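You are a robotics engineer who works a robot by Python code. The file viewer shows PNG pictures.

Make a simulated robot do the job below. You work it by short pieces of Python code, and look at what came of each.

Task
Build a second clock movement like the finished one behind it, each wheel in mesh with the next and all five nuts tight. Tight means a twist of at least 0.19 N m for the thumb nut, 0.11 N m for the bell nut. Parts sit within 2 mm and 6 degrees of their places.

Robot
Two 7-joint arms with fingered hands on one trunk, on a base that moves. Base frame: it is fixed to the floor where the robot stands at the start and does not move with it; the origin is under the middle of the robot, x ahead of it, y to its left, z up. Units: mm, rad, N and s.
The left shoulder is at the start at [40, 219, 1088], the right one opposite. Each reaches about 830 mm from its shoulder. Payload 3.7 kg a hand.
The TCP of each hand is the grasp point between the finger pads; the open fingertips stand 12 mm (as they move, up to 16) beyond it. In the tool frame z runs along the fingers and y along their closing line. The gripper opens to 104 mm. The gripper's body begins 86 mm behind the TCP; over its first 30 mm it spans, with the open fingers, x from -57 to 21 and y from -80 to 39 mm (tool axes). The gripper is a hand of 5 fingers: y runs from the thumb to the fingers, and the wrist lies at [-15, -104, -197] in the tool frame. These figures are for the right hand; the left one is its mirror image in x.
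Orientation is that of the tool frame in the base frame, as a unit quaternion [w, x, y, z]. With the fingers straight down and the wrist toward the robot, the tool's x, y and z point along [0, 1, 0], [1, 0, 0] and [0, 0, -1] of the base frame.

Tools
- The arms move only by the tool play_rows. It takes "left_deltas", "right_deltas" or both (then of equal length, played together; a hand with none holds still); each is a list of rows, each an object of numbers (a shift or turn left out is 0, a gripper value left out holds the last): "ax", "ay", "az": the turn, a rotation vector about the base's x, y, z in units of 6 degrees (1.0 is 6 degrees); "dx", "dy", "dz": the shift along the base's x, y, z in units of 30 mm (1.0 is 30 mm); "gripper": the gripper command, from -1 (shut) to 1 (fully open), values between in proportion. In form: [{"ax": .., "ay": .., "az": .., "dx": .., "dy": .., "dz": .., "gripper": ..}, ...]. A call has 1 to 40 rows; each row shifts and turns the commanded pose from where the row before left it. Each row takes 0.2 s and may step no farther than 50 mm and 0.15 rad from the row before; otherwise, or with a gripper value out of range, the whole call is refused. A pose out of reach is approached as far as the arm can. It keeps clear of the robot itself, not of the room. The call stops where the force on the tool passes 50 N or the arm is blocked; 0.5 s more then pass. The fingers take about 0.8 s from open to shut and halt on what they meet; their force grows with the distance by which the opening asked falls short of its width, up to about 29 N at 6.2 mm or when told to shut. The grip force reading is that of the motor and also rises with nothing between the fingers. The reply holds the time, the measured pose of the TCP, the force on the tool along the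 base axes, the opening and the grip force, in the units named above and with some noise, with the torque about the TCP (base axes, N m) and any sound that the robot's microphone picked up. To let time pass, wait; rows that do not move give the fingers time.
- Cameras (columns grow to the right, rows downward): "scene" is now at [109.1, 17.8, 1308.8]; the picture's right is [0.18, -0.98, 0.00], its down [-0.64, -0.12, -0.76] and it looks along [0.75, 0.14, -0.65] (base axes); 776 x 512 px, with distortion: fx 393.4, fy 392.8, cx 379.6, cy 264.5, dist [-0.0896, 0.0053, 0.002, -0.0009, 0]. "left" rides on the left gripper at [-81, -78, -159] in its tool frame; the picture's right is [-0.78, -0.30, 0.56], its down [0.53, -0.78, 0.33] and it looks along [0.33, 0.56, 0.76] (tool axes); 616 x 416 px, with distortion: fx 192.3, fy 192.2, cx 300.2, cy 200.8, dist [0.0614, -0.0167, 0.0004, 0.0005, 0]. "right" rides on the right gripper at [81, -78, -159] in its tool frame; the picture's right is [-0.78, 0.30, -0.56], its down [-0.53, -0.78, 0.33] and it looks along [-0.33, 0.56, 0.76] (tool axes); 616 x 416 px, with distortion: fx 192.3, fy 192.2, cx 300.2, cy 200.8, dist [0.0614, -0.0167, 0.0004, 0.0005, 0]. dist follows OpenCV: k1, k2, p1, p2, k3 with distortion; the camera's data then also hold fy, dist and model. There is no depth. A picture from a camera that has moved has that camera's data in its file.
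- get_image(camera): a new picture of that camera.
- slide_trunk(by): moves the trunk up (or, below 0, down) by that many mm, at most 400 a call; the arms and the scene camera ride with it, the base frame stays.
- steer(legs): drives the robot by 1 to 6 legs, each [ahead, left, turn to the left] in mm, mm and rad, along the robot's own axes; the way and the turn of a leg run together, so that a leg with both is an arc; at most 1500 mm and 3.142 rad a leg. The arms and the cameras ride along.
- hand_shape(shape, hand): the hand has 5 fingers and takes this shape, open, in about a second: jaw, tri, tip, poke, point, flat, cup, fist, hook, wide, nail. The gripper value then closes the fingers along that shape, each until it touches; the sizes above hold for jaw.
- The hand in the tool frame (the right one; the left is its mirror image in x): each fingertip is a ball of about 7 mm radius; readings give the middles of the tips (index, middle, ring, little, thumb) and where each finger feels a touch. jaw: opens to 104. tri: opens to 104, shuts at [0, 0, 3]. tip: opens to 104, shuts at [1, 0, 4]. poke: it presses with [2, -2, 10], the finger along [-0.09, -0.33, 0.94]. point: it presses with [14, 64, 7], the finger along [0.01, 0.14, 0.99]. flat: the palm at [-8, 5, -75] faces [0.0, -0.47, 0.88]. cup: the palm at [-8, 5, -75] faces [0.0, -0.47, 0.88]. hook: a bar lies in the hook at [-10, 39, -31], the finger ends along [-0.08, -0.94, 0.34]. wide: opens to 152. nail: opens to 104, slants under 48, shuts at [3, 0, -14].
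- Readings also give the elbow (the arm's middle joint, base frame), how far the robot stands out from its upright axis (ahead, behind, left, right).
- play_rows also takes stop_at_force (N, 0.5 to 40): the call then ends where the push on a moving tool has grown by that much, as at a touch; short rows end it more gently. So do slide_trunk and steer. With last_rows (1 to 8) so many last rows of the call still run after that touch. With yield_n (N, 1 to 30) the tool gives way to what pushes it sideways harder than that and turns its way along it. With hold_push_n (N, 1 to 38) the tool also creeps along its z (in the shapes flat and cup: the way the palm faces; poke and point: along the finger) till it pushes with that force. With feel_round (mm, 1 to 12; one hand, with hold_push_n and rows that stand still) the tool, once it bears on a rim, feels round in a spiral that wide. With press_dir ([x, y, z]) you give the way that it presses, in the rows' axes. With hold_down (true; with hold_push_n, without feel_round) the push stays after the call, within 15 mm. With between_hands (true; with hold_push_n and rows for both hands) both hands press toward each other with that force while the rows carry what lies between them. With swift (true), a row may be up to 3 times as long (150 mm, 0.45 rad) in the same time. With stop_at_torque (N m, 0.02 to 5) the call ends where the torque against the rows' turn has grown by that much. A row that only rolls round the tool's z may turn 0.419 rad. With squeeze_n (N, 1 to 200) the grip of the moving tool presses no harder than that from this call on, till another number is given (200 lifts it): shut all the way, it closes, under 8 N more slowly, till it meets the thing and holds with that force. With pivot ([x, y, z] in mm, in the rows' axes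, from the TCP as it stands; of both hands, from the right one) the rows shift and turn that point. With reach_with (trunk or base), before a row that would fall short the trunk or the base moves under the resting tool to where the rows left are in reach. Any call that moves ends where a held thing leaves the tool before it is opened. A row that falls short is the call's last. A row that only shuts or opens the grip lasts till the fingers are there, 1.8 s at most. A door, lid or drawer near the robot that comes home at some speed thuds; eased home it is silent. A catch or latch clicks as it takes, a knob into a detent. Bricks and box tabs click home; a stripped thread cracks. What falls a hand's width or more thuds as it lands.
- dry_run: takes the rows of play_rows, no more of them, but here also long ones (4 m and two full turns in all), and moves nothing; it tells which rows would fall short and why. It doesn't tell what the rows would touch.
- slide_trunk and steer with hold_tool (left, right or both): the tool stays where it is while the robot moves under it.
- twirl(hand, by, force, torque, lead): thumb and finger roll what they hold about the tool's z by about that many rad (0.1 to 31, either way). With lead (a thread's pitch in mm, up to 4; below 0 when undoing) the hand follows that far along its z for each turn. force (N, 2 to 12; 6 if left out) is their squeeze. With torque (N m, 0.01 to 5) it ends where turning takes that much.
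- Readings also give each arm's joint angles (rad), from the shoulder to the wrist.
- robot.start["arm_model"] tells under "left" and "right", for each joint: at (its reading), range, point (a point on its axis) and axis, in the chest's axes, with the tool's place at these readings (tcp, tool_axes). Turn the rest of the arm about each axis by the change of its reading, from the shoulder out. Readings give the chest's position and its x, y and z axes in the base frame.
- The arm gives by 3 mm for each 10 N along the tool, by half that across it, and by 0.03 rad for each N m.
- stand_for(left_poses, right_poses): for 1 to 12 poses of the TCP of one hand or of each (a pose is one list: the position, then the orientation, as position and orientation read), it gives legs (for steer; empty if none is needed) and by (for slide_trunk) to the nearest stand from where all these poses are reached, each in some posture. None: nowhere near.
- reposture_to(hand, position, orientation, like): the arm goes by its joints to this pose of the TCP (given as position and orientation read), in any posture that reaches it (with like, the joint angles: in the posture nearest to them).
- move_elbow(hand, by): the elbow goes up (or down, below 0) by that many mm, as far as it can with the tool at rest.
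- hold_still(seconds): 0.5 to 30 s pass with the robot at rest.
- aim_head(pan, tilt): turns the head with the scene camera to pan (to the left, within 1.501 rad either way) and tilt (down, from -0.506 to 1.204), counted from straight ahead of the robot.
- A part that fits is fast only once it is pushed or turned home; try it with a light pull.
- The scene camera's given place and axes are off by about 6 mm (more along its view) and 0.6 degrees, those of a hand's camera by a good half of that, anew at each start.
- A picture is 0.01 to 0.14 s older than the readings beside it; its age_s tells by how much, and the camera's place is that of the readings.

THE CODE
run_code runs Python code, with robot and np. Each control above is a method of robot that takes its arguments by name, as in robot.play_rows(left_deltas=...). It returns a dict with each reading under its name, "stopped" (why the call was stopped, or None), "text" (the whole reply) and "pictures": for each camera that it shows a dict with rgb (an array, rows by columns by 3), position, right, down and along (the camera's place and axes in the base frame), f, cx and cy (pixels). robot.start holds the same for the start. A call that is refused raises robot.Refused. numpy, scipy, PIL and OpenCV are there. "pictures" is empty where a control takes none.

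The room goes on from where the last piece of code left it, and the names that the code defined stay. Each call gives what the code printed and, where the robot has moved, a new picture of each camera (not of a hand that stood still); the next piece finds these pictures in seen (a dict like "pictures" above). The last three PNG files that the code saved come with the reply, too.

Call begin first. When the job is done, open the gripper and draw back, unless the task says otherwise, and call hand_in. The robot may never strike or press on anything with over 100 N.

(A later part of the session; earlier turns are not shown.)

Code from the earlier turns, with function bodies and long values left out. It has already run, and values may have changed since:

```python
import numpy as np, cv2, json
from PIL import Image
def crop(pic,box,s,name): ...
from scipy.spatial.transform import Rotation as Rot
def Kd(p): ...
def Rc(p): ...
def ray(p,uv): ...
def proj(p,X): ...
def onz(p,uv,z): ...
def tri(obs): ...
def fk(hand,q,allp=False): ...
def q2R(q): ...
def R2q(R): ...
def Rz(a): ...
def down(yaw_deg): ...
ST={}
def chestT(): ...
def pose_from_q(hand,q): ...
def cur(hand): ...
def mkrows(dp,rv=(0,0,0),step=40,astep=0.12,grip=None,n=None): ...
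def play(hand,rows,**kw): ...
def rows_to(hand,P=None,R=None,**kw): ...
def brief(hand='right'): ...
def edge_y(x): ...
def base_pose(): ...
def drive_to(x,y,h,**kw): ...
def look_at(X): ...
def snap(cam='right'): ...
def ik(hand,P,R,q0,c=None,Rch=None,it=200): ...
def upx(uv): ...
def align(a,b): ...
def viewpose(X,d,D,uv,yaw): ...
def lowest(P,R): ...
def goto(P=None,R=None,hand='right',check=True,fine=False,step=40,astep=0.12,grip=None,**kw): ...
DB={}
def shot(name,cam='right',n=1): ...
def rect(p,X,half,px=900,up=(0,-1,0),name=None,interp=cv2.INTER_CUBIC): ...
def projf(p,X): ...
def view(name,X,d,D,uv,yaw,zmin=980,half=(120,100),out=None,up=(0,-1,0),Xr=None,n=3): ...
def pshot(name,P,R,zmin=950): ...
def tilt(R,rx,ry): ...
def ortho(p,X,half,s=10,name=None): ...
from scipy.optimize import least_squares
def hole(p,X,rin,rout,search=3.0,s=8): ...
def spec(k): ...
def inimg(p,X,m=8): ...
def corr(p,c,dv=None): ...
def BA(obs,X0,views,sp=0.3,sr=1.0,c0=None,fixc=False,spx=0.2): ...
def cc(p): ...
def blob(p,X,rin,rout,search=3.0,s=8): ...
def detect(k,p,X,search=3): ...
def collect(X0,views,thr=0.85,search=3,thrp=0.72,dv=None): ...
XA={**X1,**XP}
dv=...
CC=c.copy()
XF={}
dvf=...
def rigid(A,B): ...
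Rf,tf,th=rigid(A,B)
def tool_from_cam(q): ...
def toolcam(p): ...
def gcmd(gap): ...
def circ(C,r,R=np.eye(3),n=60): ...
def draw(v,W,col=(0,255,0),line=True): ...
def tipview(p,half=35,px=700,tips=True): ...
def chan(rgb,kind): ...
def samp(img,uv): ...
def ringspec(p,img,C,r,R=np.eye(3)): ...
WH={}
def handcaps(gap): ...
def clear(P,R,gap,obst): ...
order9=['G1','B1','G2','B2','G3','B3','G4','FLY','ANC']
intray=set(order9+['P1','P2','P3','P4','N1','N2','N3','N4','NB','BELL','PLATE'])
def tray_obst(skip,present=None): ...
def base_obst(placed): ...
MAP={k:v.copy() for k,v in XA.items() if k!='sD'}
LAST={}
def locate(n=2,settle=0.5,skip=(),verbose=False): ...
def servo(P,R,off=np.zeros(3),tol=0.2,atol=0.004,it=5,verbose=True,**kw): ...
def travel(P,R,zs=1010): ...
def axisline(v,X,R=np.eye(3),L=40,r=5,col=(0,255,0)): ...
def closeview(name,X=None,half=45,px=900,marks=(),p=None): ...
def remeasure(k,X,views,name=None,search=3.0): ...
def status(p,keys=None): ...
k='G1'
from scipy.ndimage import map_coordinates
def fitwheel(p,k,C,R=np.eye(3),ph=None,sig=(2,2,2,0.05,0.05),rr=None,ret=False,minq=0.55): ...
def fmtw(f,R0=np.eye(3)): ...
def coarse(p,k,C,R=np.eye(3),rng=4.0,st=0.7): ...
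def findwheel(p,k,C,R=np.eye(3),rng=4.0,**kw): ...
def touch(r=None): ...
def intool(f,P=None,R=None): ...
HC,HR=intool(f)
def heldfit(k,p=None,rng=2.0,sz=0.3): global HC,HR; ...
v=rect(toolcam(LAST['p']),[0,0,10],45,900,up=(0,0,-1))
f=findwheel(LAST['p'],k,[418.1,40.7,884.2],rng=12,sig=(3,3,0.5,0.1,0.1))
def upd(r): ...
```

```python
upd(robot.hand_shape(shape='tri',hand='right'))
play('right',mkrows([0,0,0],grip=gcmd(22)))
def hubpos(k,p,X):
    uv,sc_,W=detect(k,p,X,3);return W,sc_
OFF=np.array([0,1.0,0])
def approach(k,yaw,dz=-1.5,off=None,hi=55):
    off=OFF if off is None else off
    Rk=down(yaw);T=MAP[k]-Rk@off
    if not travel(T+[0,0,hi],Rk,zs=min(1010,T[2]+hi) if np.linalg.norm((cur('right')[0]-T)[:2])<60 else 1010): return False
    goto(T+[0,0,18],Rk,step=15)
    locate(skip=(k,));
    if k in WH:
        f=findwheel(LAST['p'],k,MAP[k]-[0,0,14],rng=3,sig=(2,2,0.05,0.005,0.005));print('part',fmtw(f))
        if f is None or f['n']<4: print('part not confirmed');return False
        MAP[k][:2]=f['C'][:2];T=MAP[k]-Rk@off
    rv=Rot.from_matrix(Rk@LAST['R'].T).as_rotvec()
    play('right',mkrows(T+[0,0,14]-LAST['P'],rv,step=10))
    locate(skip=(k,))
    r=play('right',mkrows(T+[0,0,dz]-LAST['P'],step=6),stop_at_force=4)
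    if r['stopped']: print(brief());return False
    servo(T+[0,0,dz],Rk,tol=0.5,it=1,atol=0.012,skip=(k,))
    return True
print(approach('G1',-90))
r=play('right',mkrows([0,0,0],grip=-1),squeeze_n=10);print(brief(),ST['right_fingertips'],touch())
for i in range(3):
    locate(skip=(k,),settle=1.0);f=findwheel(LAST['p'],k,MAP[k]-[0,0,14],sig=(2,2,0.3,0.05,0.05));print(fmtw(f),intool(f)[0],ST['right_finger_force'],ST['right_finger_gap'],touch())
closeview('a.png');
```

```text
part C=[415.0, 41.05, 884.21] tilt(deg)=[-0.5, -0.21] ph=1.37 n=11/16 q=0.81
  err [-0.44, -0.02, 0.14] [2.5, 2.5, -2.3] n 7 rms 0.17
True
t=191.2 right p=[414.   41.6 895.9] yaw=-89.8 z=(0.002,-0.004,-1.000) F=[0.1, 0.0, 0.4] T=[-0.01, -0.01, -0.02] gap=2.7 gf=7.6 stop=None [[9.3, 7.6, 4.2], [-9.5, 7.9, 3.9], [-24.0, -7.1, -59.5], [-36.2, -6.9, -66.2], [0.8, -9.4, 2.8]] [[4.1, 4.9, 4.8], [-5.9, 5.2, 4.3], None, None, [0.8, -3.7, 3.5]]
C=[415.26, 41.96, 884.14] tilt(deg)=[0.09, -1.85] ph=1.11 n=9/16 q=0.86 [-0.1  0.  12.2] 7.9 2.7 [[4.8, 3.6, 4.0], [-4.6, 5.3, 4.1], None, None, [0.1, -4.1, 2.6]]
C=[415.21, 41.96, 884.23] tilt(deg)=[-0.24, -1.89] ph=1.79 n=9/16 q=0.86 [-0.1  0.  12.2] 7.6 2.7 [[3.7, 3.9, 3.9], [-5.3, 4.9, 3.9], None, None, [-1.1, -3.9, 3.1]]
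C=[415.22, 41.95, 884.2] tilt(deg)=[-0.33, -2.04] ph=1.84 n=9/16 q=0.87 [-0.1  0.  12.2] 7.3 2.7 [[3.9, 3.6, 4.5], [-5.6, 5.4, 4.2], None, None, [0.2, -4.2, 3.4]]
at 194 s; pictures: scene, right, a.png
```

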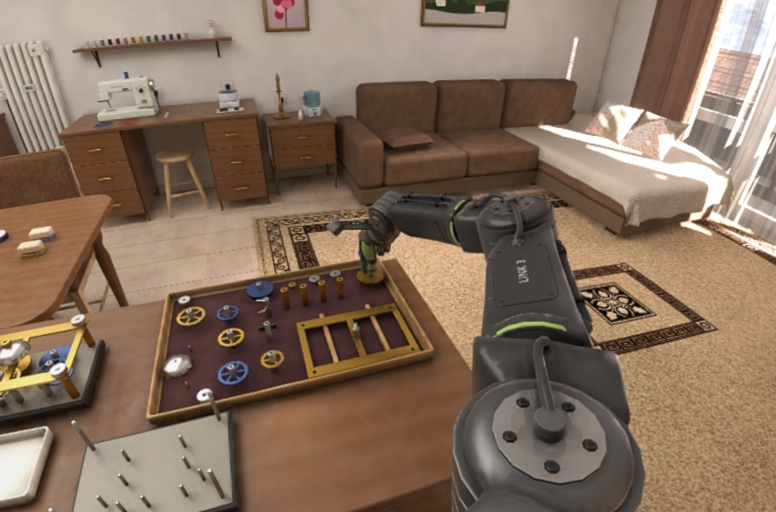

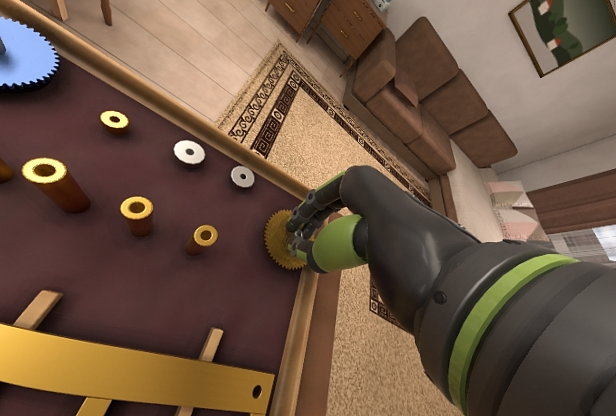

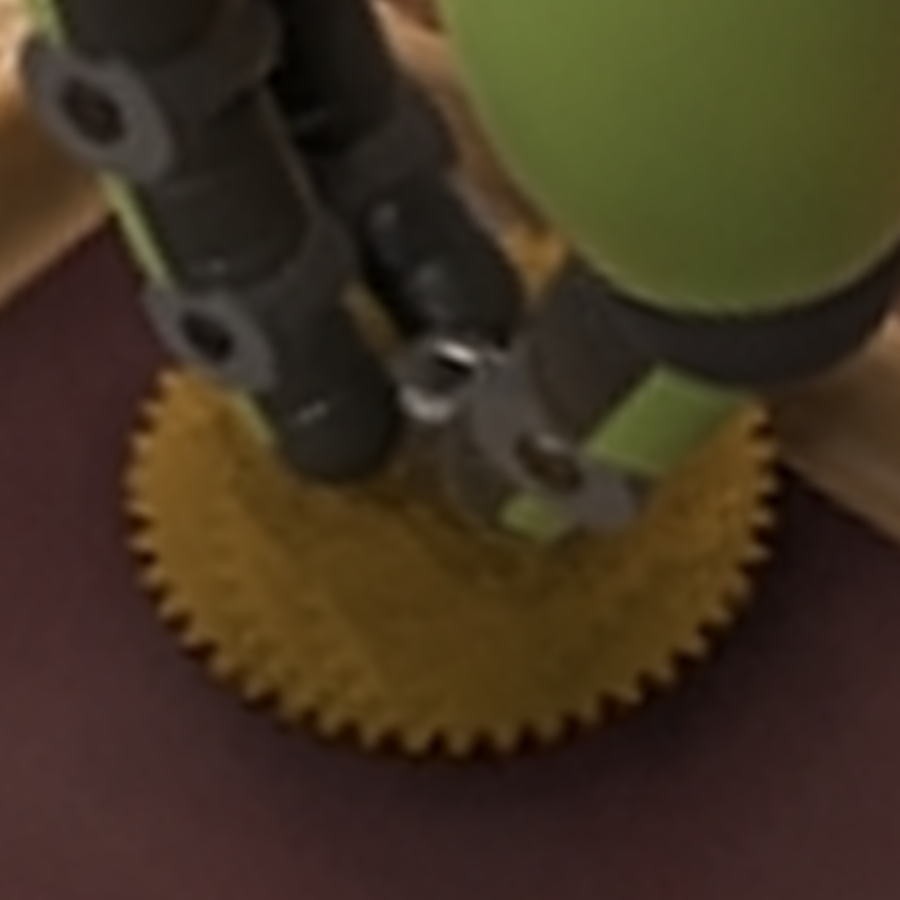

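```python
HC,HR=intool(f)
def showheld(f,name='a.png',k=None,px=800):
    v=rect(toolcam(LAST['p']),[0,0,15],45,px,up=(0,0,-1))
    if f is not None:
        draw(v,circ(f['C'],WH[k]['r'],f['R']));draw(v,circ(f['C']+14*f['R'][:,2],5,f['R']))
    Image.fromarray(v['rgb']).save(name)
r=play('right',mkrows([0,0,12],step=3));print(brief())
locate(skip=(k,),n=3);f=heldfit(k)
if not r['stopped']:
    r=play('right',mkrows([0,0,40],step=8));print(brief())
    locate(skip=(k,),n=3,settle=1.5);f=heldfit(k);print(brief())
showheld(f,k=k)
```

```text
t=195.4 right p=[414.7  41.2 907.1] yaw=-89.8 z=(0.002,-0.004,-1.000) F=[0.4, 0.9, -1.6] T=[0.02, -0.02, 0.05] gap=2.6 gf=10.1 stop=None
held C [0.0, -0.05, 12.21] axis(deg) [-0.86, 3.11] ph 2.87 n 9 touch [[3.3, 4.9, 3.6], [-4.3, 4.9, 4.0], None, None, [-0.5, -4.1, 3.0]]
t=197.4 right p=[413.9  40.9 947.6] yaw=-89.9 z=(0.002,-0.004,-1.000) F=[-0.4, 0.7, -0.9] T=[-0.02, -0.02, -0.01] gap=2.7 gf=10.6 stop=None
held C [-0.7, -0.03, 12.27] axis(deg) [-0.48, 4.06] ph 1.16 n 5 touch [[3.8, 4.7, 4.1], [-5.5, 5.0, 4.0], None, None, [-0.6, -4.3, 2.9]]
t=198.9 right p=[414.   40.9 947.1] yaw=-89.8 z=(0.002,-0.004,-1.000) F=[-0.3, 0.4, -1.5] T=[0.01, 0.0, 0.0] gap=2.7 gf=10.1 stop=None
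at 199 s; pictures: scene, right, a.png
```

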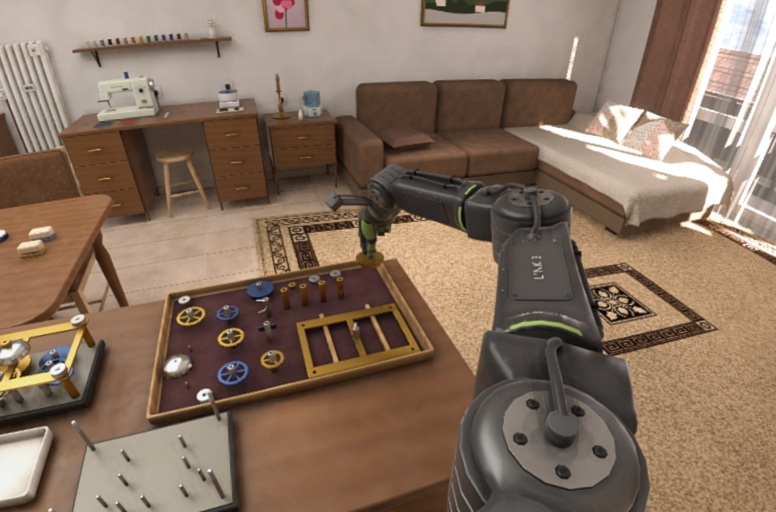

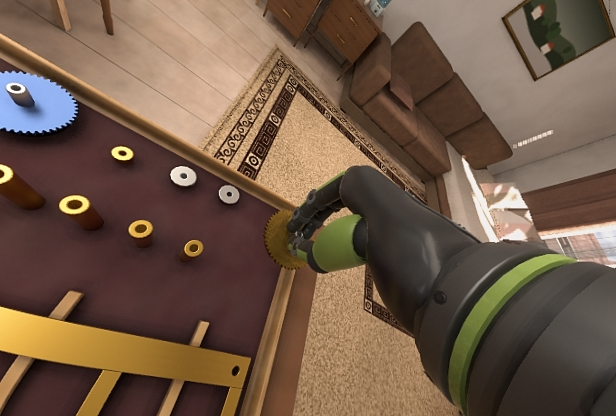

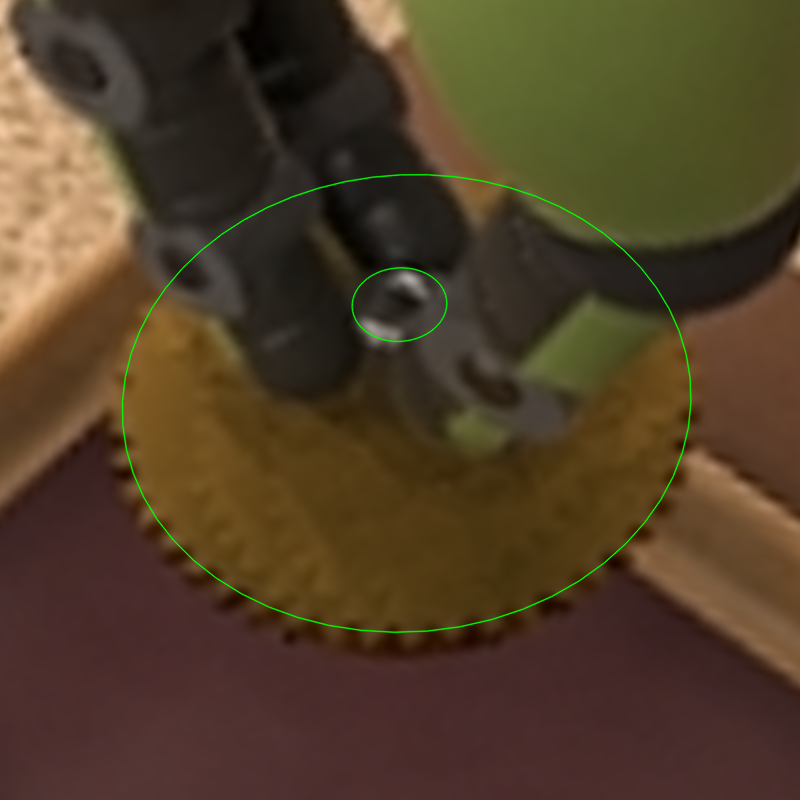

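```python
XF['f_G1']=np.r_[Rf.T@(XA['pG1'][:2]-tf),914.4];XF['f_B1']=np.r_[Rf.T@(XA['pB1'][:2]-tf),914.4]
for kk in WH:
    out=[]
    for vv in ('f1','f2','f3','f4'):
        f_=fitwheel(corr(DB[vv],CC,dvf[vv]),kk,XF['f_'+kk]-[0,0,14],sig=(.5,.5,0.01,0.001,0.001))
        if f_ and f_['n']>=3: out.append((round(np.degrees(f_['ph'])%(360/WH[kk]['N']),2),f_['n']))
    print(kk,360/WH[kk]['N'],out)
goto([414,41,1010],None,step=20)
goto([800,330,1010],down(-75),step=30)
look_at([830,440,900])
goto([MAP['pG1'][0],MAP['pG1'][1],1000],down(-75),step=20);print(brief(),ST['right_joint angles'])
locate(skip=(k,),n=3,verbose=True);f=heldfit(k);showheld(f,k=k)
```

```text
G1 7.5 [(np.float64(0.27), 6), (np.float64(0.37), 8), (np.float64(0.34), 8), (np.float64(0.25), 9)]
G2 8.571428571428571 [(np.float64(7.79), 3), (np.float64(8.17), 6)]
G3 10.0 [(np.float64(8.59), 3), (np.float64(8.83), 7), (np.float64(8.67), 9), (np.float64(8.87), 5)]
G4 12.0 [(np.float64(9.24), 4), (np.float64(9.62), 5), (np.float64(9.52), 5), (np.float64(9.88), 5)]
B1 8.0 [(np.float64(7.86), 6), (np.float64(0.8), 6), (np.float64(7.7), 4)]
B2 9.23076923076923 [(np.float64(8.33), 4), (np.float64(8.52), 3)]
B3 10.909090909090908 [(np.float64(8.73), 3), (np.float64(9.16), 4), (np.float64(9.21), 3), (np.float64(8.76), 3)]
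t=207.5 right p=[859.5 410.3 999.7] yaw=-74.9 z=(0.002,0.000,-1.000) F=[0.4, -0.4, -1.9] T=[-0.02, -0.02, -0.01] gap=4.0 gf=10.0 stop=None [1.709, 0.571, -1.705, 1.864, 1.038, -1.62, 1.822]
loc [ 859.4  410.7 1000.1] read [859.7 410.3 999.5] cam [ 858.2  410.6 1000.6] n 10 rms 0.24
held: no fit
at 208 s; pictures: scene, right, a.png
```

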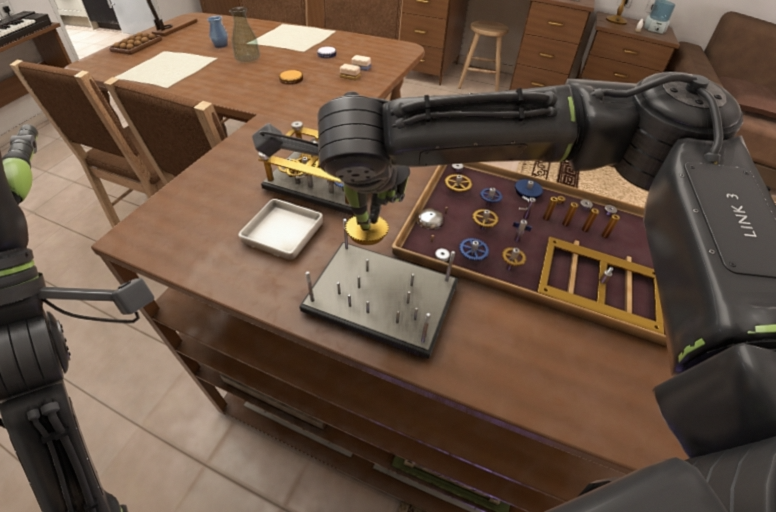

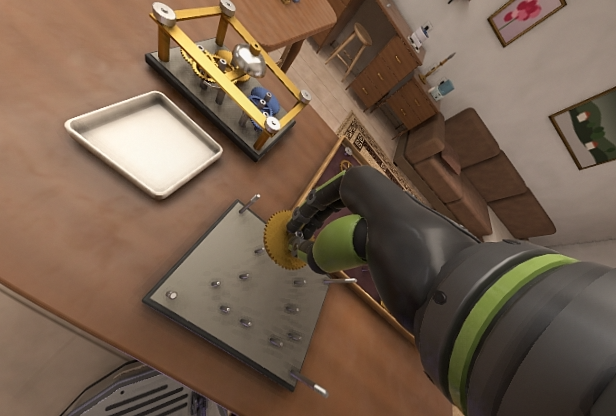

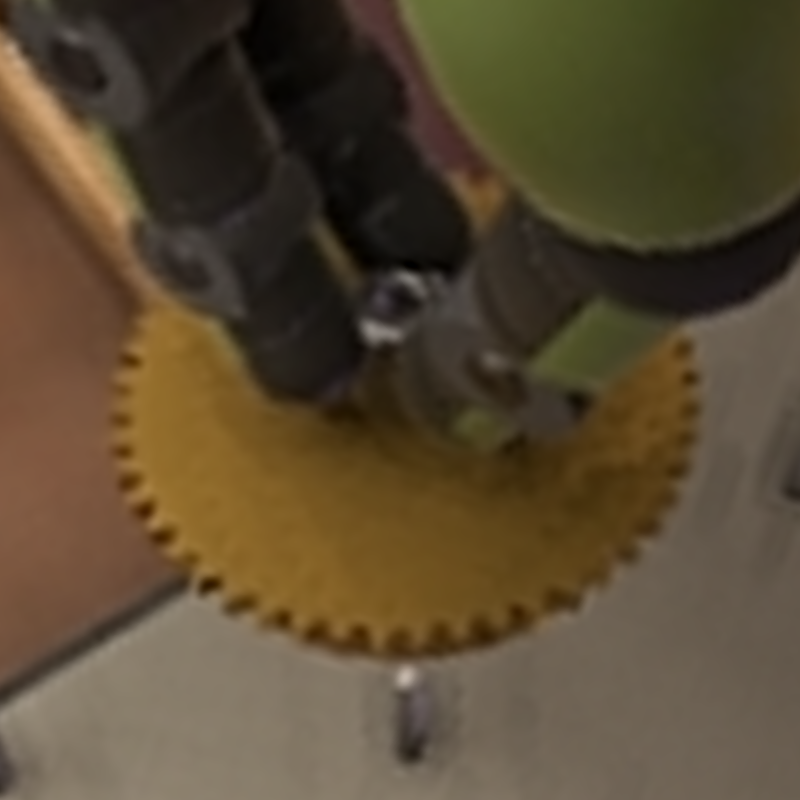

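```python
def fitwheel(p,k,C,R=np.eye(3),ph=None,sig=(2,2,2,0.05,0.05),rr=None,minq=0.6,thick=3.0,w0=0.5,amp=1.35):
    N=WH[k]['N'];r0=WH[k]['r'] if rr is None else rr
    img=p['rgb'].astype(np.float32);ns=N//3
    th=np.linspace(0,2*np.pi,N*10,endpoint=False);rho=np.arange(-2.4,4.01,0.4)
    TH_,RH=np.meshgrid(th,rho,indexing='ij')
    loc=np.c_[((r0+RH)*np.cos(TH_)).ravel(),((r0+RH)*np.sin(TH_)).ravel(),np.zeros(TH_.size)]
    def pose(x): return np.array(C,float)+x[:3],Rot.from_rotvec(R@np.array([x[3],x[4],0])).as_matrix()@R
    vv=loc-(R.T@(p['position']-np.array(C)));sh=vv[:,:2]/(-vv[:,2:3])
    pol=[(np.hypot(*(loc[:,:2]+sh*d).T)-r0,np.arctan2(*(loc[:,:2]+sh*d).T[::-1])) for d in np.linspace(0,thick,5)]
    def sect(x):
        c_,R_=pose(x);uv=projf(p,c_+loc@R_.T)
        I=np.stack([map_coordinates(img[...,i],[uv[:,1],uv[:,0]],order=1,mode='nearest') for i in range(3)],-1).reshape(ns,-1,3)
        ms=[1/(1+np.exp((r_-amp*np.cos(N*(t_-x[5])))/w0)) for r_,t_ in pol]
        M=np.stack([ms[0],np.max(ms,0)-ms[0]],-1).reshape(ns,-1,2)
        I=I-I.mean(1,keepdims=True);M=M-M.mean(1,keepdims=True)
        A=np.einsum('sij,sik->sjk',M,M)+np.diag([1e-3,0.3]);g=np.linalg.solve(A,np.einsum('sij,sic->sjc',M,I))
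        res=I-np.einsum('sij,sjc->sic',M,g);tot=(I*I).sum((1,2))+2000
        return res/np.sqrt(tot)[:,None,None],1-((res*res).sum((1,2))+2000)/tot,g
    cand=[ph] if ph is not None else np.arange(8)/8*2*np.pi/N
    x=max((np.r_[np.zeros(5),c_] for c_ in cand),key=lambda x:(np.clip(sect(x)[1],0,1)**3).sum())
    for it in range(3):
        q=sect(x)[1];w=np.clip((q-(0.35 if it==0 else minq))/0.25,0,1)
        if (w>0).sum()<3: return None
        f=lambda x:np.r_[(sect(x)[0]*w[:,None,None]).ravel()*12,x[:5]/np.array(sig)]
        x=least_squares(f,x,x_scale=[1,1,1,.03,.03,.03],max_nfev=15).x
    q=sect(x)[1];c_,R_=pose(x)
    return dict(C=c_,R=R_,ph=x[5],q=q,n=int((q>minq).sum()),ns=ns)
for thick in (2,3,4):
  for kk,vv in [('G2','c2'),('G2','c7'),('B2','c1'),('G1','c4')]:
    print(thick,kk,vv,fmtw(fitwheel(corr(DB[vv],CC,dv[vv]),kk,XA[kk]-[0,0,14],thick=thick)))
  f=findwheel(toolcam(LAST['p']),k,HC,HR,rng=2,sig=(2,2,0.3,0.08,0.08),thick=thick);print('   held',fmtw(f))
```

```text
2 G2 c2 C=[806.98, 102.8, 890.41] tilt(deg)=[0.9, -0.51] ph=7.54 n=14/14 q=0.95
2 G2 c7 C=[807.0, 102.78, 890.46] tilt(deg)=[0.47, -1.56] ph=7.43 n=14/14 q=0.92
2 B2 c1 C=[713.86, 276.33, 890.63] tilt(deg)=[-0.53, 0.07] ph=7.71 n=13/13 q=0.88
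2 G1 c4 C=[428.43, 96.44, 884.52] tilt(deg)=[-0.73, -0.18] ph=0.61 n=14/16 q=0.89
   held C=[0.63, 0.6, 12.22] tilt(deg)=[-0.47, 0.53] ph=4.96 n=3/16 q=0.70
3 G2 c2 C=[806.99, 102.79, 890.45] tilt(deg)=[1.18, -0.7] ph=7.52 n=14/14 q=0.94
3 G2 c7 C=[806.95, 102.77, 890.44] tilt(deg)=[0.45, -2.17] ph=7.42 n=14/14 q=0.92
3 B2 c1 C=[713.86, 276.32, 890.65] tilt(deg)=[-0.27, -0.19] ph=7.71 n=13/13 q=0.89
3 G1 c4 C=[428.45, 96.49, 884.55] tilt(deg)=[-0.52, -0.12] ph=0.50 n=14/16 q=0.90
   held C=[0.67, 0.6, 12.23] tilt(deg)=[-0.36, 1.78] ph=4.78 n=4/16 q=0.70
4 G2 c2 C=[807.0, 102.81, 890.38] tilt(deg)=[0.94, -0.38] ph=7.52 n=14/14 q=0.94
4 G2 c7 C=[806.93, 102.8, 890.39] tilt(deg)=[0.64, -1.52] ph=7.39 n=14/14 q=0.89
4 B2 c1 C=[713.86, 276.32, 890.66] tilt(deg)=[-0.57, -0.31] ph=7.69 n=13/13 q=0.89
4 G1 c4 C=[428.41, 96.45, 884.53] tilt(deg)=[-0.32, -0.12] ph=0.62 n=14/16 q=0.90
   held C=[0.5, 0.55, 12.22] tilt(deg)=[-0.87, 1.72] ph=5.92 n=3/16 q=0.78
at 208 s; pictures: none, as the robot has not moved
```

```python
FLOOR=863.7;PINTOP=913.7
def partframe(C,axis,k):
    axis=np.array(axis,float);axis/=np.linalg.norm(axis)
    L=XA[k][2]-14-FLOOR
    return np.array(C,float)-axis*L,axis
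def upright(yaw,At):
    R=down(yaw);return align(R@At,np.array([0,0,1.]))@R
def hover(X,yaw,Bt,At,h=3.0,skip=(),tol=0.3,it=4):
    Rk=upright(yaw,At);T=np.array([X[0],X[1],X[2]+h])
    p0,_=cur('right');Pt=T-Rk@Bt
    if not goto([Pt[0],Pt[1],max(p0[2],Pt[2]+10)],Rk,step=15): return None
    if not goto(Pt+[0,0,4],Rk,step=10): return None
    return servo(T,Rk,off=Bt,tol=tol,atol=0.012,it=it,skip=skip)
def bottom(Bt): return LAST['P']+LAST['R']@Bt
def lower(d,F=2.5,step=2.0,**kw):
    z0=cur('right')[0][2]
    r=play('right',mkrows([0,0,-d],step=step),stop_at_force=F,**kw);print('lower',round(z0-cur('right')[0][2],1),brief());return r
MAP.pop('G1',None)
Bt,At=partframe([0.1,0.0,12.2],[-0.012,0.04,-1],'G1');print(Bt)
hover(MAP['pG1'],-75,Bt,At,skip=('pG1',))
print(bottom(Bt),LAST['ob'])
r=lower(8,step=1.0)
locate(skip=('pG1',));print(bottom(Bt)-MAP['pG1'])
closeview('a.png');
```

```text
[ 0.3 -0.8 33. ]
  err [-0.21, -0.16, -3.74] [3.1, -2.6, -0.8] n 9 rms 0.24
  err [0.12, -0.08, -0.2] [2.1, -2.4, -1.1] n 9 rms 0.29
[858.7 411.6 917. ] ['pG2', 'pG3', 'pG4', 'pANC', 'pB1', 'pB2', 'pB3', 'pFLY', 'sA']
lower 6.1 t=214.0 right p=[857.6 412.5 944.7] yaw=-75.0 z=(-0.006,-0.045,-0.999) F=[-0.5, 0.7, -1.3] T=[0.02, 0.02, 0.0] gap=3.4 gf=10.0 stop=None
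[-0.7  0.4 -3.4]
at 215 s; pictures: scene, right, a.png
```

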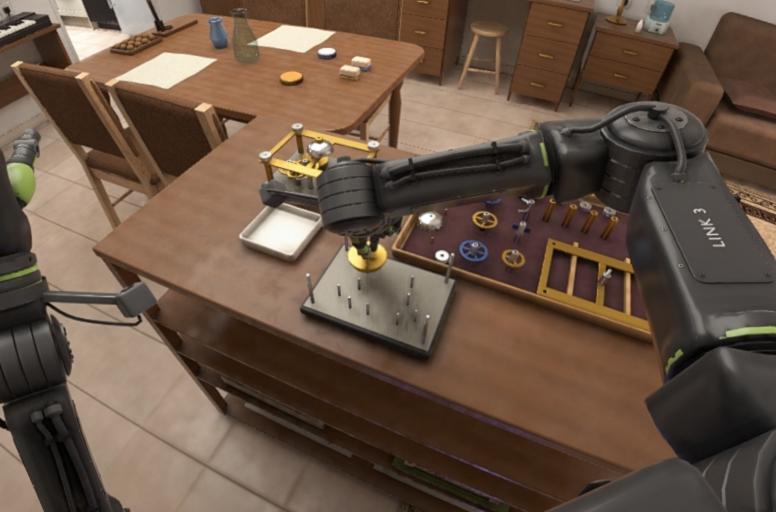

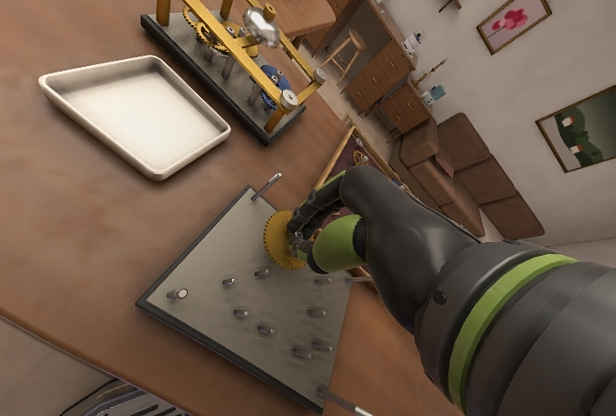

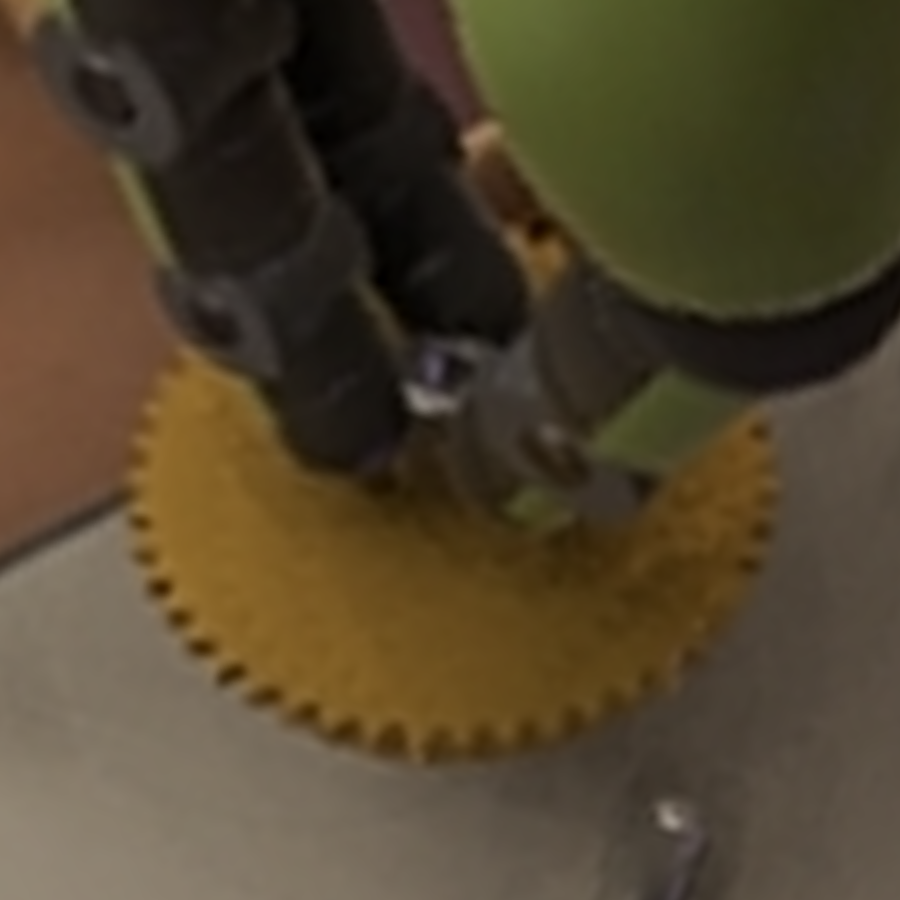

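```python
def descend(X,Bt,zgoal,skip=(),F=3.0,maxstep=10,over=1.5,gain=0.7):
    for i in range(8):
        e=np.array([X[0],X[1],zgoal])-bottom(Bt)
        d=min(-e[2]+over,maxstep)
        r=play('right',mkrows([gain*e[0],gain*e[1],-d],step=2.5),stop_at_force=F)
        locate(skip=skip);b=bottom(Bt)
        print('  b-goal',(b-[X[0],X[1],zgoal]).round(2).tolist(),'F',ST['right_ft_force'],'gap',ST['right_finger_gap'],r['stopped'] and r['stopped'][:60])
        if r['stopped'] or b[2]<zgoal-0.3: break
    return r
SEAT=FLOOR+16
r=descend(MAP['pG1'],Bt,SEAT,skip=('pG1',))
closeview('a.png');
```

```text
b-goal [0.39, -0.63, 19.67] F [-1.2, 0.0, -1.0] gap 3.5 None
  b-goal [-0.86, -0.21, 10.11] F [0.5, -0.3, -1.9] gap 3.5 None
  b-goal [-0.36, -0.16, 0.58] F [-0.8, -0.5, -0.1] gap 2.2 None
  b-goal [-0.61, 0.25, 0.55] F [-0.3, -2.0, -0.5] gap 2.4 stopped in row 1 (right hand): the force on the tool changed
at 222 s; pictures: scene, right, a.png
```

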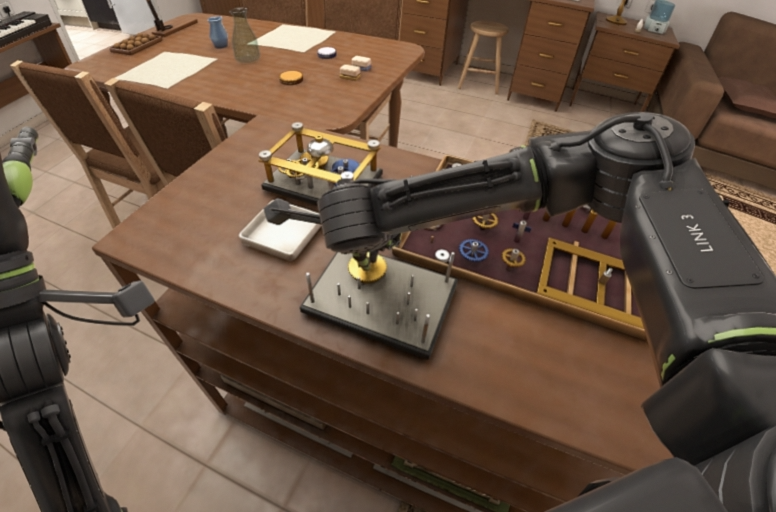

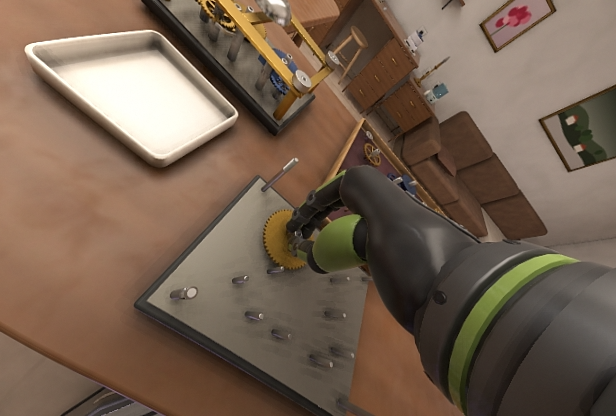

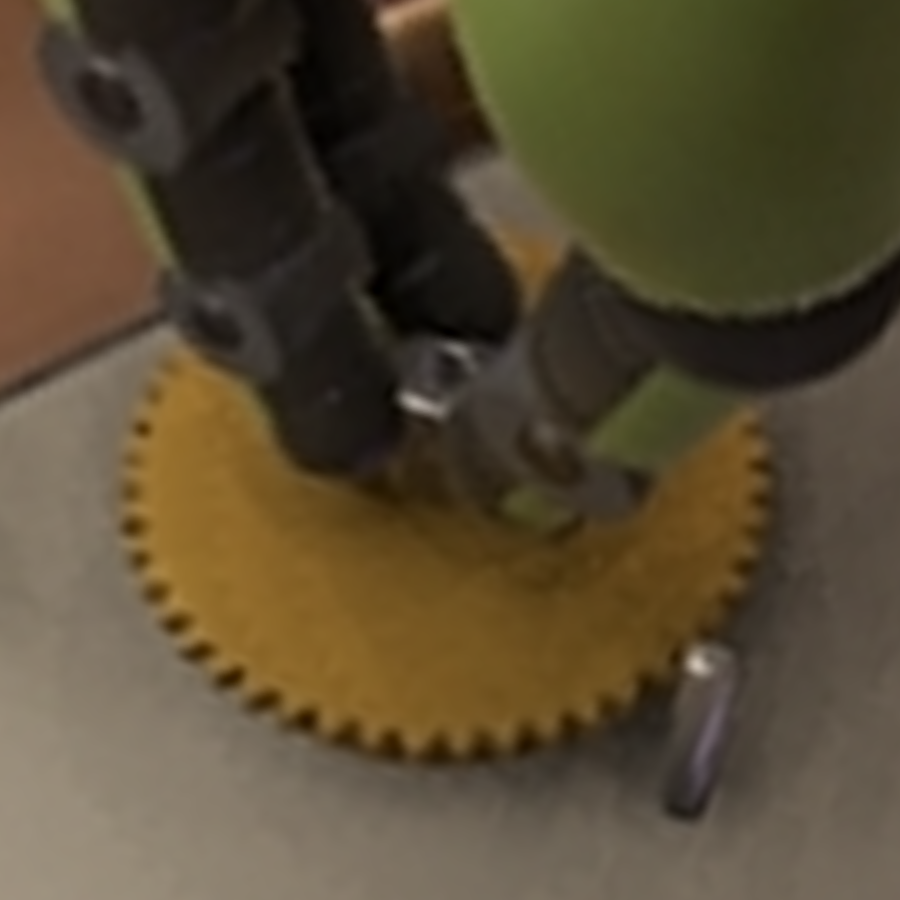

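```python
def release(gap=20,up=45):
    play('right',mkrows([0,0,0],grip=gcmd(gap)));upd(robot.hold_still(seconds=0.5))
    r=play('right',mkrows([0,0,20],step=5),stop_at_force=4)
    if r['stopped']: print('release STOP',brief());return False
    r=play('right',mkrows([0,0,up],step=15));return not r['stopped']
print(release())
MAP.pop('pG1',None);intray.discard('G1')
goto([830,380,1000],down(-70));locate(verbose=True)
f=fitwheel(LAST['p'],'G1',np.r_[XA['pG1'][:2],900.4],sig=(1,1,.3,.03,.03),minq=0.5);print(fmtw(f))
v=rect(LAST['p'],[830,440,900],90,900);draw(v,circ(np.r_[XA['pG1'][:2],900.4],WH['G1']['r']));draw(v,circ(np.r_[XA['pG1'][:2],914.4],5));Image.fromarray(v['rgb']).save('a.png')
def handcaps(gap):
    e=(gap-10)/2
    ch=[[((9,12+e,4),7),((10,20+e*.8,-6),8),((11,30+e*.55,-23),9),((12,32,-65),10)],
        [((0,-13-e,3),7.5),((0,-22-e*.8,-10),9),((3,-32-e*.5,-42),12),((5,-28,-80),15)],
        [((-9,12+e,4),7),((-9,20+e*.8,-6),8),((-9,30+e*.55,-23),9),((-9,32,-68),10)],
        [((-25,-7,-56),7),((-26,2,-35),9),((-28,27,-31),9),((-29,30,-72),10)],
        [((-37,-8,-62),7),((-40,0,-43),9),((-45,22,-40),9),((-48,26,-78),10)]]
    pts=[]
    for c_ in ch:
        for (a,ra),(b,rb) in zip(c_[:-1],c_[1:]):
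            for t in np.linspace(0,1,8): pts.append(np.r_[np.array(a)*(1-t)+np.array(b)*t,ra*(1-t)+rb*t])
    return np.array(pts)
pres=set(intray)
for i,kk in enumerate(order9):
    if i==0: continue
    line=[]
    for yaw in range(-110,21,10):
        a=clear(XA[kk]-[0,0,1.5],down(yaw),22,tray_obst(kk,pres))
        b=clear(np.r_[XA['p'+kk][:2],XA[kk][2]+16-1.5],down(yaw+1),18,base_obst(order9[:i]))
        line.append(f'{yaw}:{a[0]:.0f}/{b[0]:.0f}')
    print(kk,' '.join(line));pres.discard(kk)
```

```text
True
loc [ 830.   379.3 1002.8] read [ 830.2  379.6 1001.7] cam [ 829.8  379.1 1004.2] n 10 rms 0.26
C=[858.79, 411.52, 900.37] tilt(deg)=[-0.06, -0.12] ph=3.79 n=16/16 q=0.81
B1 -110:41/11 -100:42/9 -90:39/2 -80:38/-2 -70:38/2 -60:36/6 -50:35/9 -40:35/12 -30:36/17 -20:36/22 -10:34/28 0:33/27 10:34/22 20:35/17
G2 -110:34/5 -100:38/5 -90:40/7 -80:40/8 -70:39/6 -60:35/5 -50:31/6 -40:28/8 -30:26/10 -20:24/13 -10:24/16 0:24/19 10:26/22 20:28/25
B2 -110:21/4 -100:23/4 -90:27/5 -80:29/7 -70:28/6 -60:28/5 -50:30/4 -40:26/5 -30:22/7 -20:19/10 -10:17/12 0:16/15 10:16/19 20:17/22
G3 -110:24/2 -100:24/2 -90:25/4 -80:26/6 -70:25/9 -60:24/12 -50:25/15 -40:27/18 -30:29/21 -20:31/20 -10:29/15 0:28/10 10:28/4 20:30/-0
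B3 -110:33/8 -100:36/5 -90:40/3 -80:42/1 -70:45/0 -60:48/-1 -50:53/-5 -40:48/-5 -30:44/-1 -20:41/0 -10:39/1 0:38/3 10:38/6 20:40/9
G4 -110:37/10 -100:37/10 -90:38/7 -80:38/4 -70:37/1 -60:38/-0 -50:39/-1 -40:38/0 -30:38/2 -20:37/2 -10:38/-0 0:42/-1 10:45/-0 20:47/2
FLY -110:33/-2 -100:33/-1 -90:35/1 -80:34/4 -70:33/7 -60:35/10 -50:35/12 -40:35/14 -30:36/10 -20:36/8 -10:38/7 0:42/6 10:44/3 20:46/1
ANC -110:7/16 -100:11/19 -90:15/17 -80:18/13 -70:20/10 -60:21/7 -50:22/3 -40:24/-1 -30:19/-4 -20:15/-5 -10:10/-4 0:6/-1 10:3/-2 20:1/-5
at 227 s; pictures: scene, right, a.png
```

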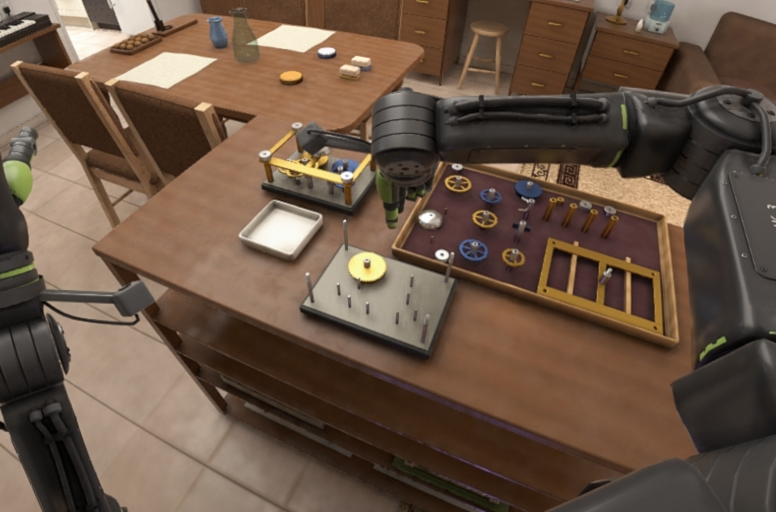

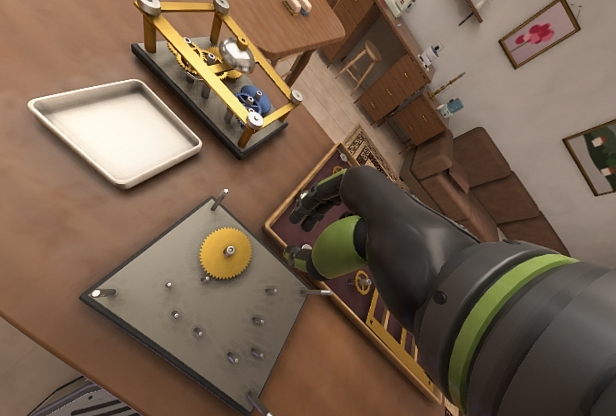

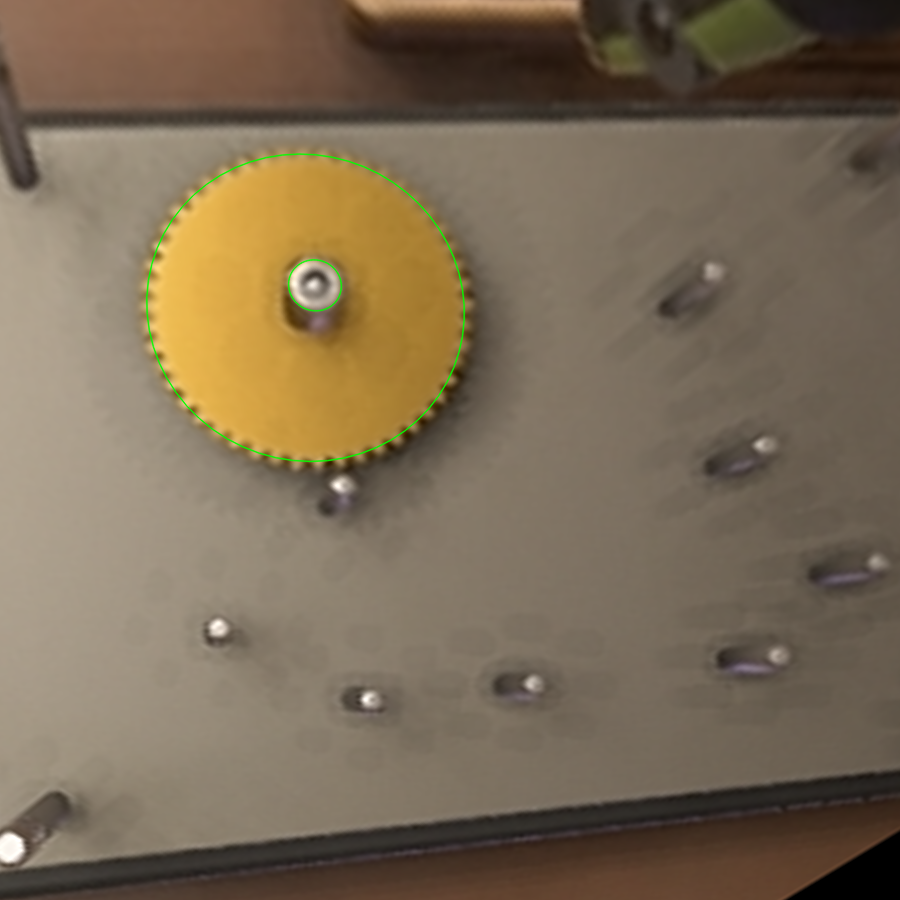

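```python
OFF=np.array([0,0.3,0])
HELD={}
def pick(k,yaw,sq=10,dz=-1.5,gap=22):
    global HC,HR
    play('right',mkrows([0,0,0],grip=gcmd(gap)))
    if not approach(k,yaw,dz=dz): print('approach failed',brief());return False
    r=play('right',mkrows([0,0,0],grip=-1),squeeze_n=sq)
    locate(skip=(k,),settle=1.0,n=3);print(brief(),touch())
    HELD.update(k=k,top=LAST['R'].T@(MAP[k]-LAST['P']),Rpick=LAST['R'].copy())
    if k in WH:
        f=findwheel(LAST['p'],k,MAP[k]-[0,0,14],sig=(2,2,0.2,0.05,0.05));print('gripped',fmtw(f))
        if f is None: return False
        HC,HR=intool(f)
    tc=touch()
    if tc is None or sum(t is not None for t in tc)<3: print('not three contacts');return False
    r=play('right',mkrows([0,0,9],step=3))
    if not r['stopped']: r=play('right',mkrows([0,0,16],step=6))
    print(brief())
    if r['stopped']: return False
    MAP.pop(k,None);intray.discard(k)
    locate(n=3,settle=1.0)
    if k in WH: HELD['f']=heldfit(k)
    return True
k='B1'
print(pick(k,-80));showheld(HELD.get('f'),k=k)
```

```text
part C=[667.89, 34.08, 884.23] tilt(deg)=[-0.49, -0.37] ph=3.56 n=10/15 q=0.79
  err [-0.28, 0.65, 0.45] [-3.8, 0.9, -2.7] n 9 rms 0.19
  err [-0.32, 0.19, -0.46] [-2.8, 1.2, -2.9] n 9 rms 0.19
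t=240.3 right p=[667.7  33.2 897.4] yaw=-79.9 z=(0.002,0.002,-1.000) F=[0.0, 0.0, 0.1] T=[-0.02, 0.0, -0.03] gap=2.7 gf=7.0 stop=None [[3.7, 3.2, 4.1], [-5.8, 4.5, 4.9], None, None, [-1.4, -5.1, 3.2]]
gripped C=[667.4, 35.0, 884.2] tilt(deg)=[0.05, 0.04] ph=6.75 n=8/15 q=0.84
t=242.4 right p=[666.9  34.5 922.2] yaw=-79.8 z=(0.002,0.004,-1.000) F=[-0.2, 0.1, -1.0] T=[-0.03, 0.0, 0.01] gap=2.0 gf=10.4 stop=None
held C [0.16, -0.9, 12.85] axis(deg) [-0.59, 0.4] ph 7.15 n 5 touch [[4.3, 3.3, 4.5], [-5.6, 5.6, 5.7], None, None, [-1.2, -5.0, 2.8]]
True
at 243 s; pictures: scene, right, a.png
```

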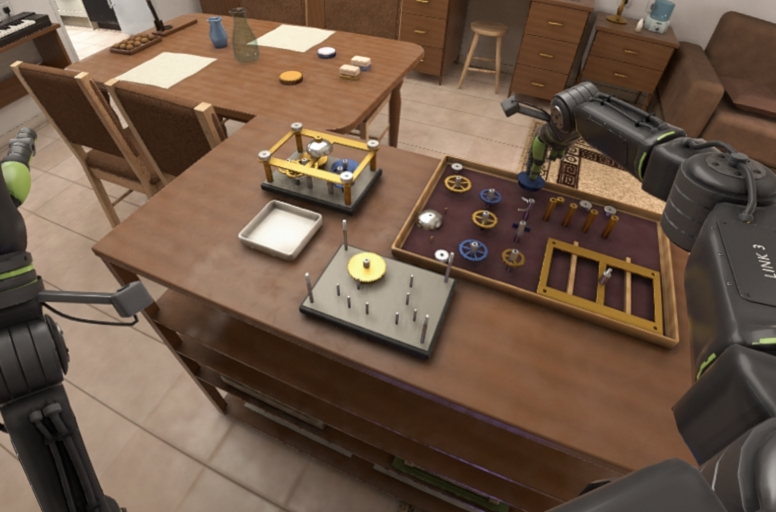

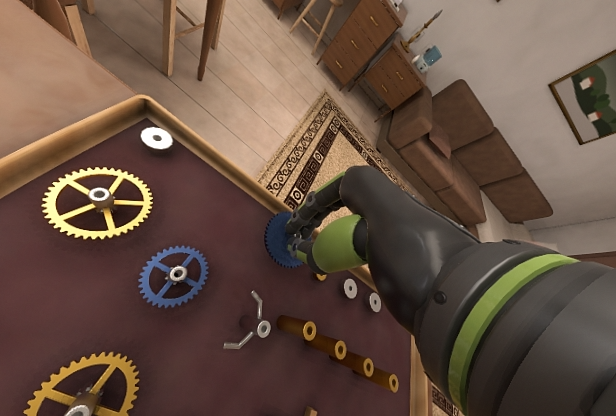

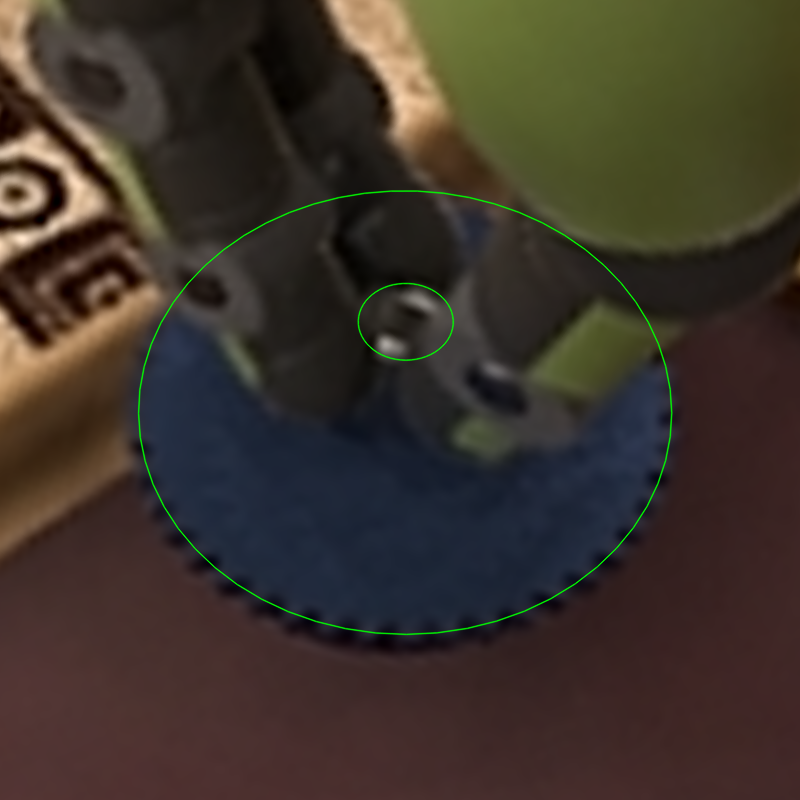

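```python
def carry(X,yaw,z=1010,via=None):
    p0,_=cur('right')
    if not goto([p0[0],p0[1],z],None,step=20): return False
    if via is not None and not goto([via[0],via[1],z],down(via[2]),step=30,astep=0.1): return False
    return goto([X[0],X[1],z],down(yaw),step=30,astep=0.1)
def enter(X,yaw,Bt,At,skip=()):
    if hover(X,yaw,Bt,At,skip=skip,h=2.5,tol=0.35) is None: return False
    r=lower(8,step=1.0)
    locate(skip=skip);d=bottom(Bt)-X;print('bottom-pin',d)
    return (not r['stopped']) and d[2]<-2.5
print(carry(MAP['pB1'],-15,via=(720,250,-60)),ST['right_joint angles'])
goto([MAP['pB1'][0],MAP['pB1'][1],975],None,step=15)
locate(n=3,verbose=True);f=heldfit(k);showheld(f,k=k)
```

```text
STOP stopped in row 8 (right hand): the held thing left the tool; the commanded pose is now the measured one
False [1.719, 1.119, -1.681, 2.056, 1.307, -0.988, 0.585]
loc [782.  403.8 974.4] read [781.4 403.9 973. ] cam [782.1 404.2 974.8] n 12 rms 0.20
held: no fit
at 251 s; pictures: scene, right, a.png
```

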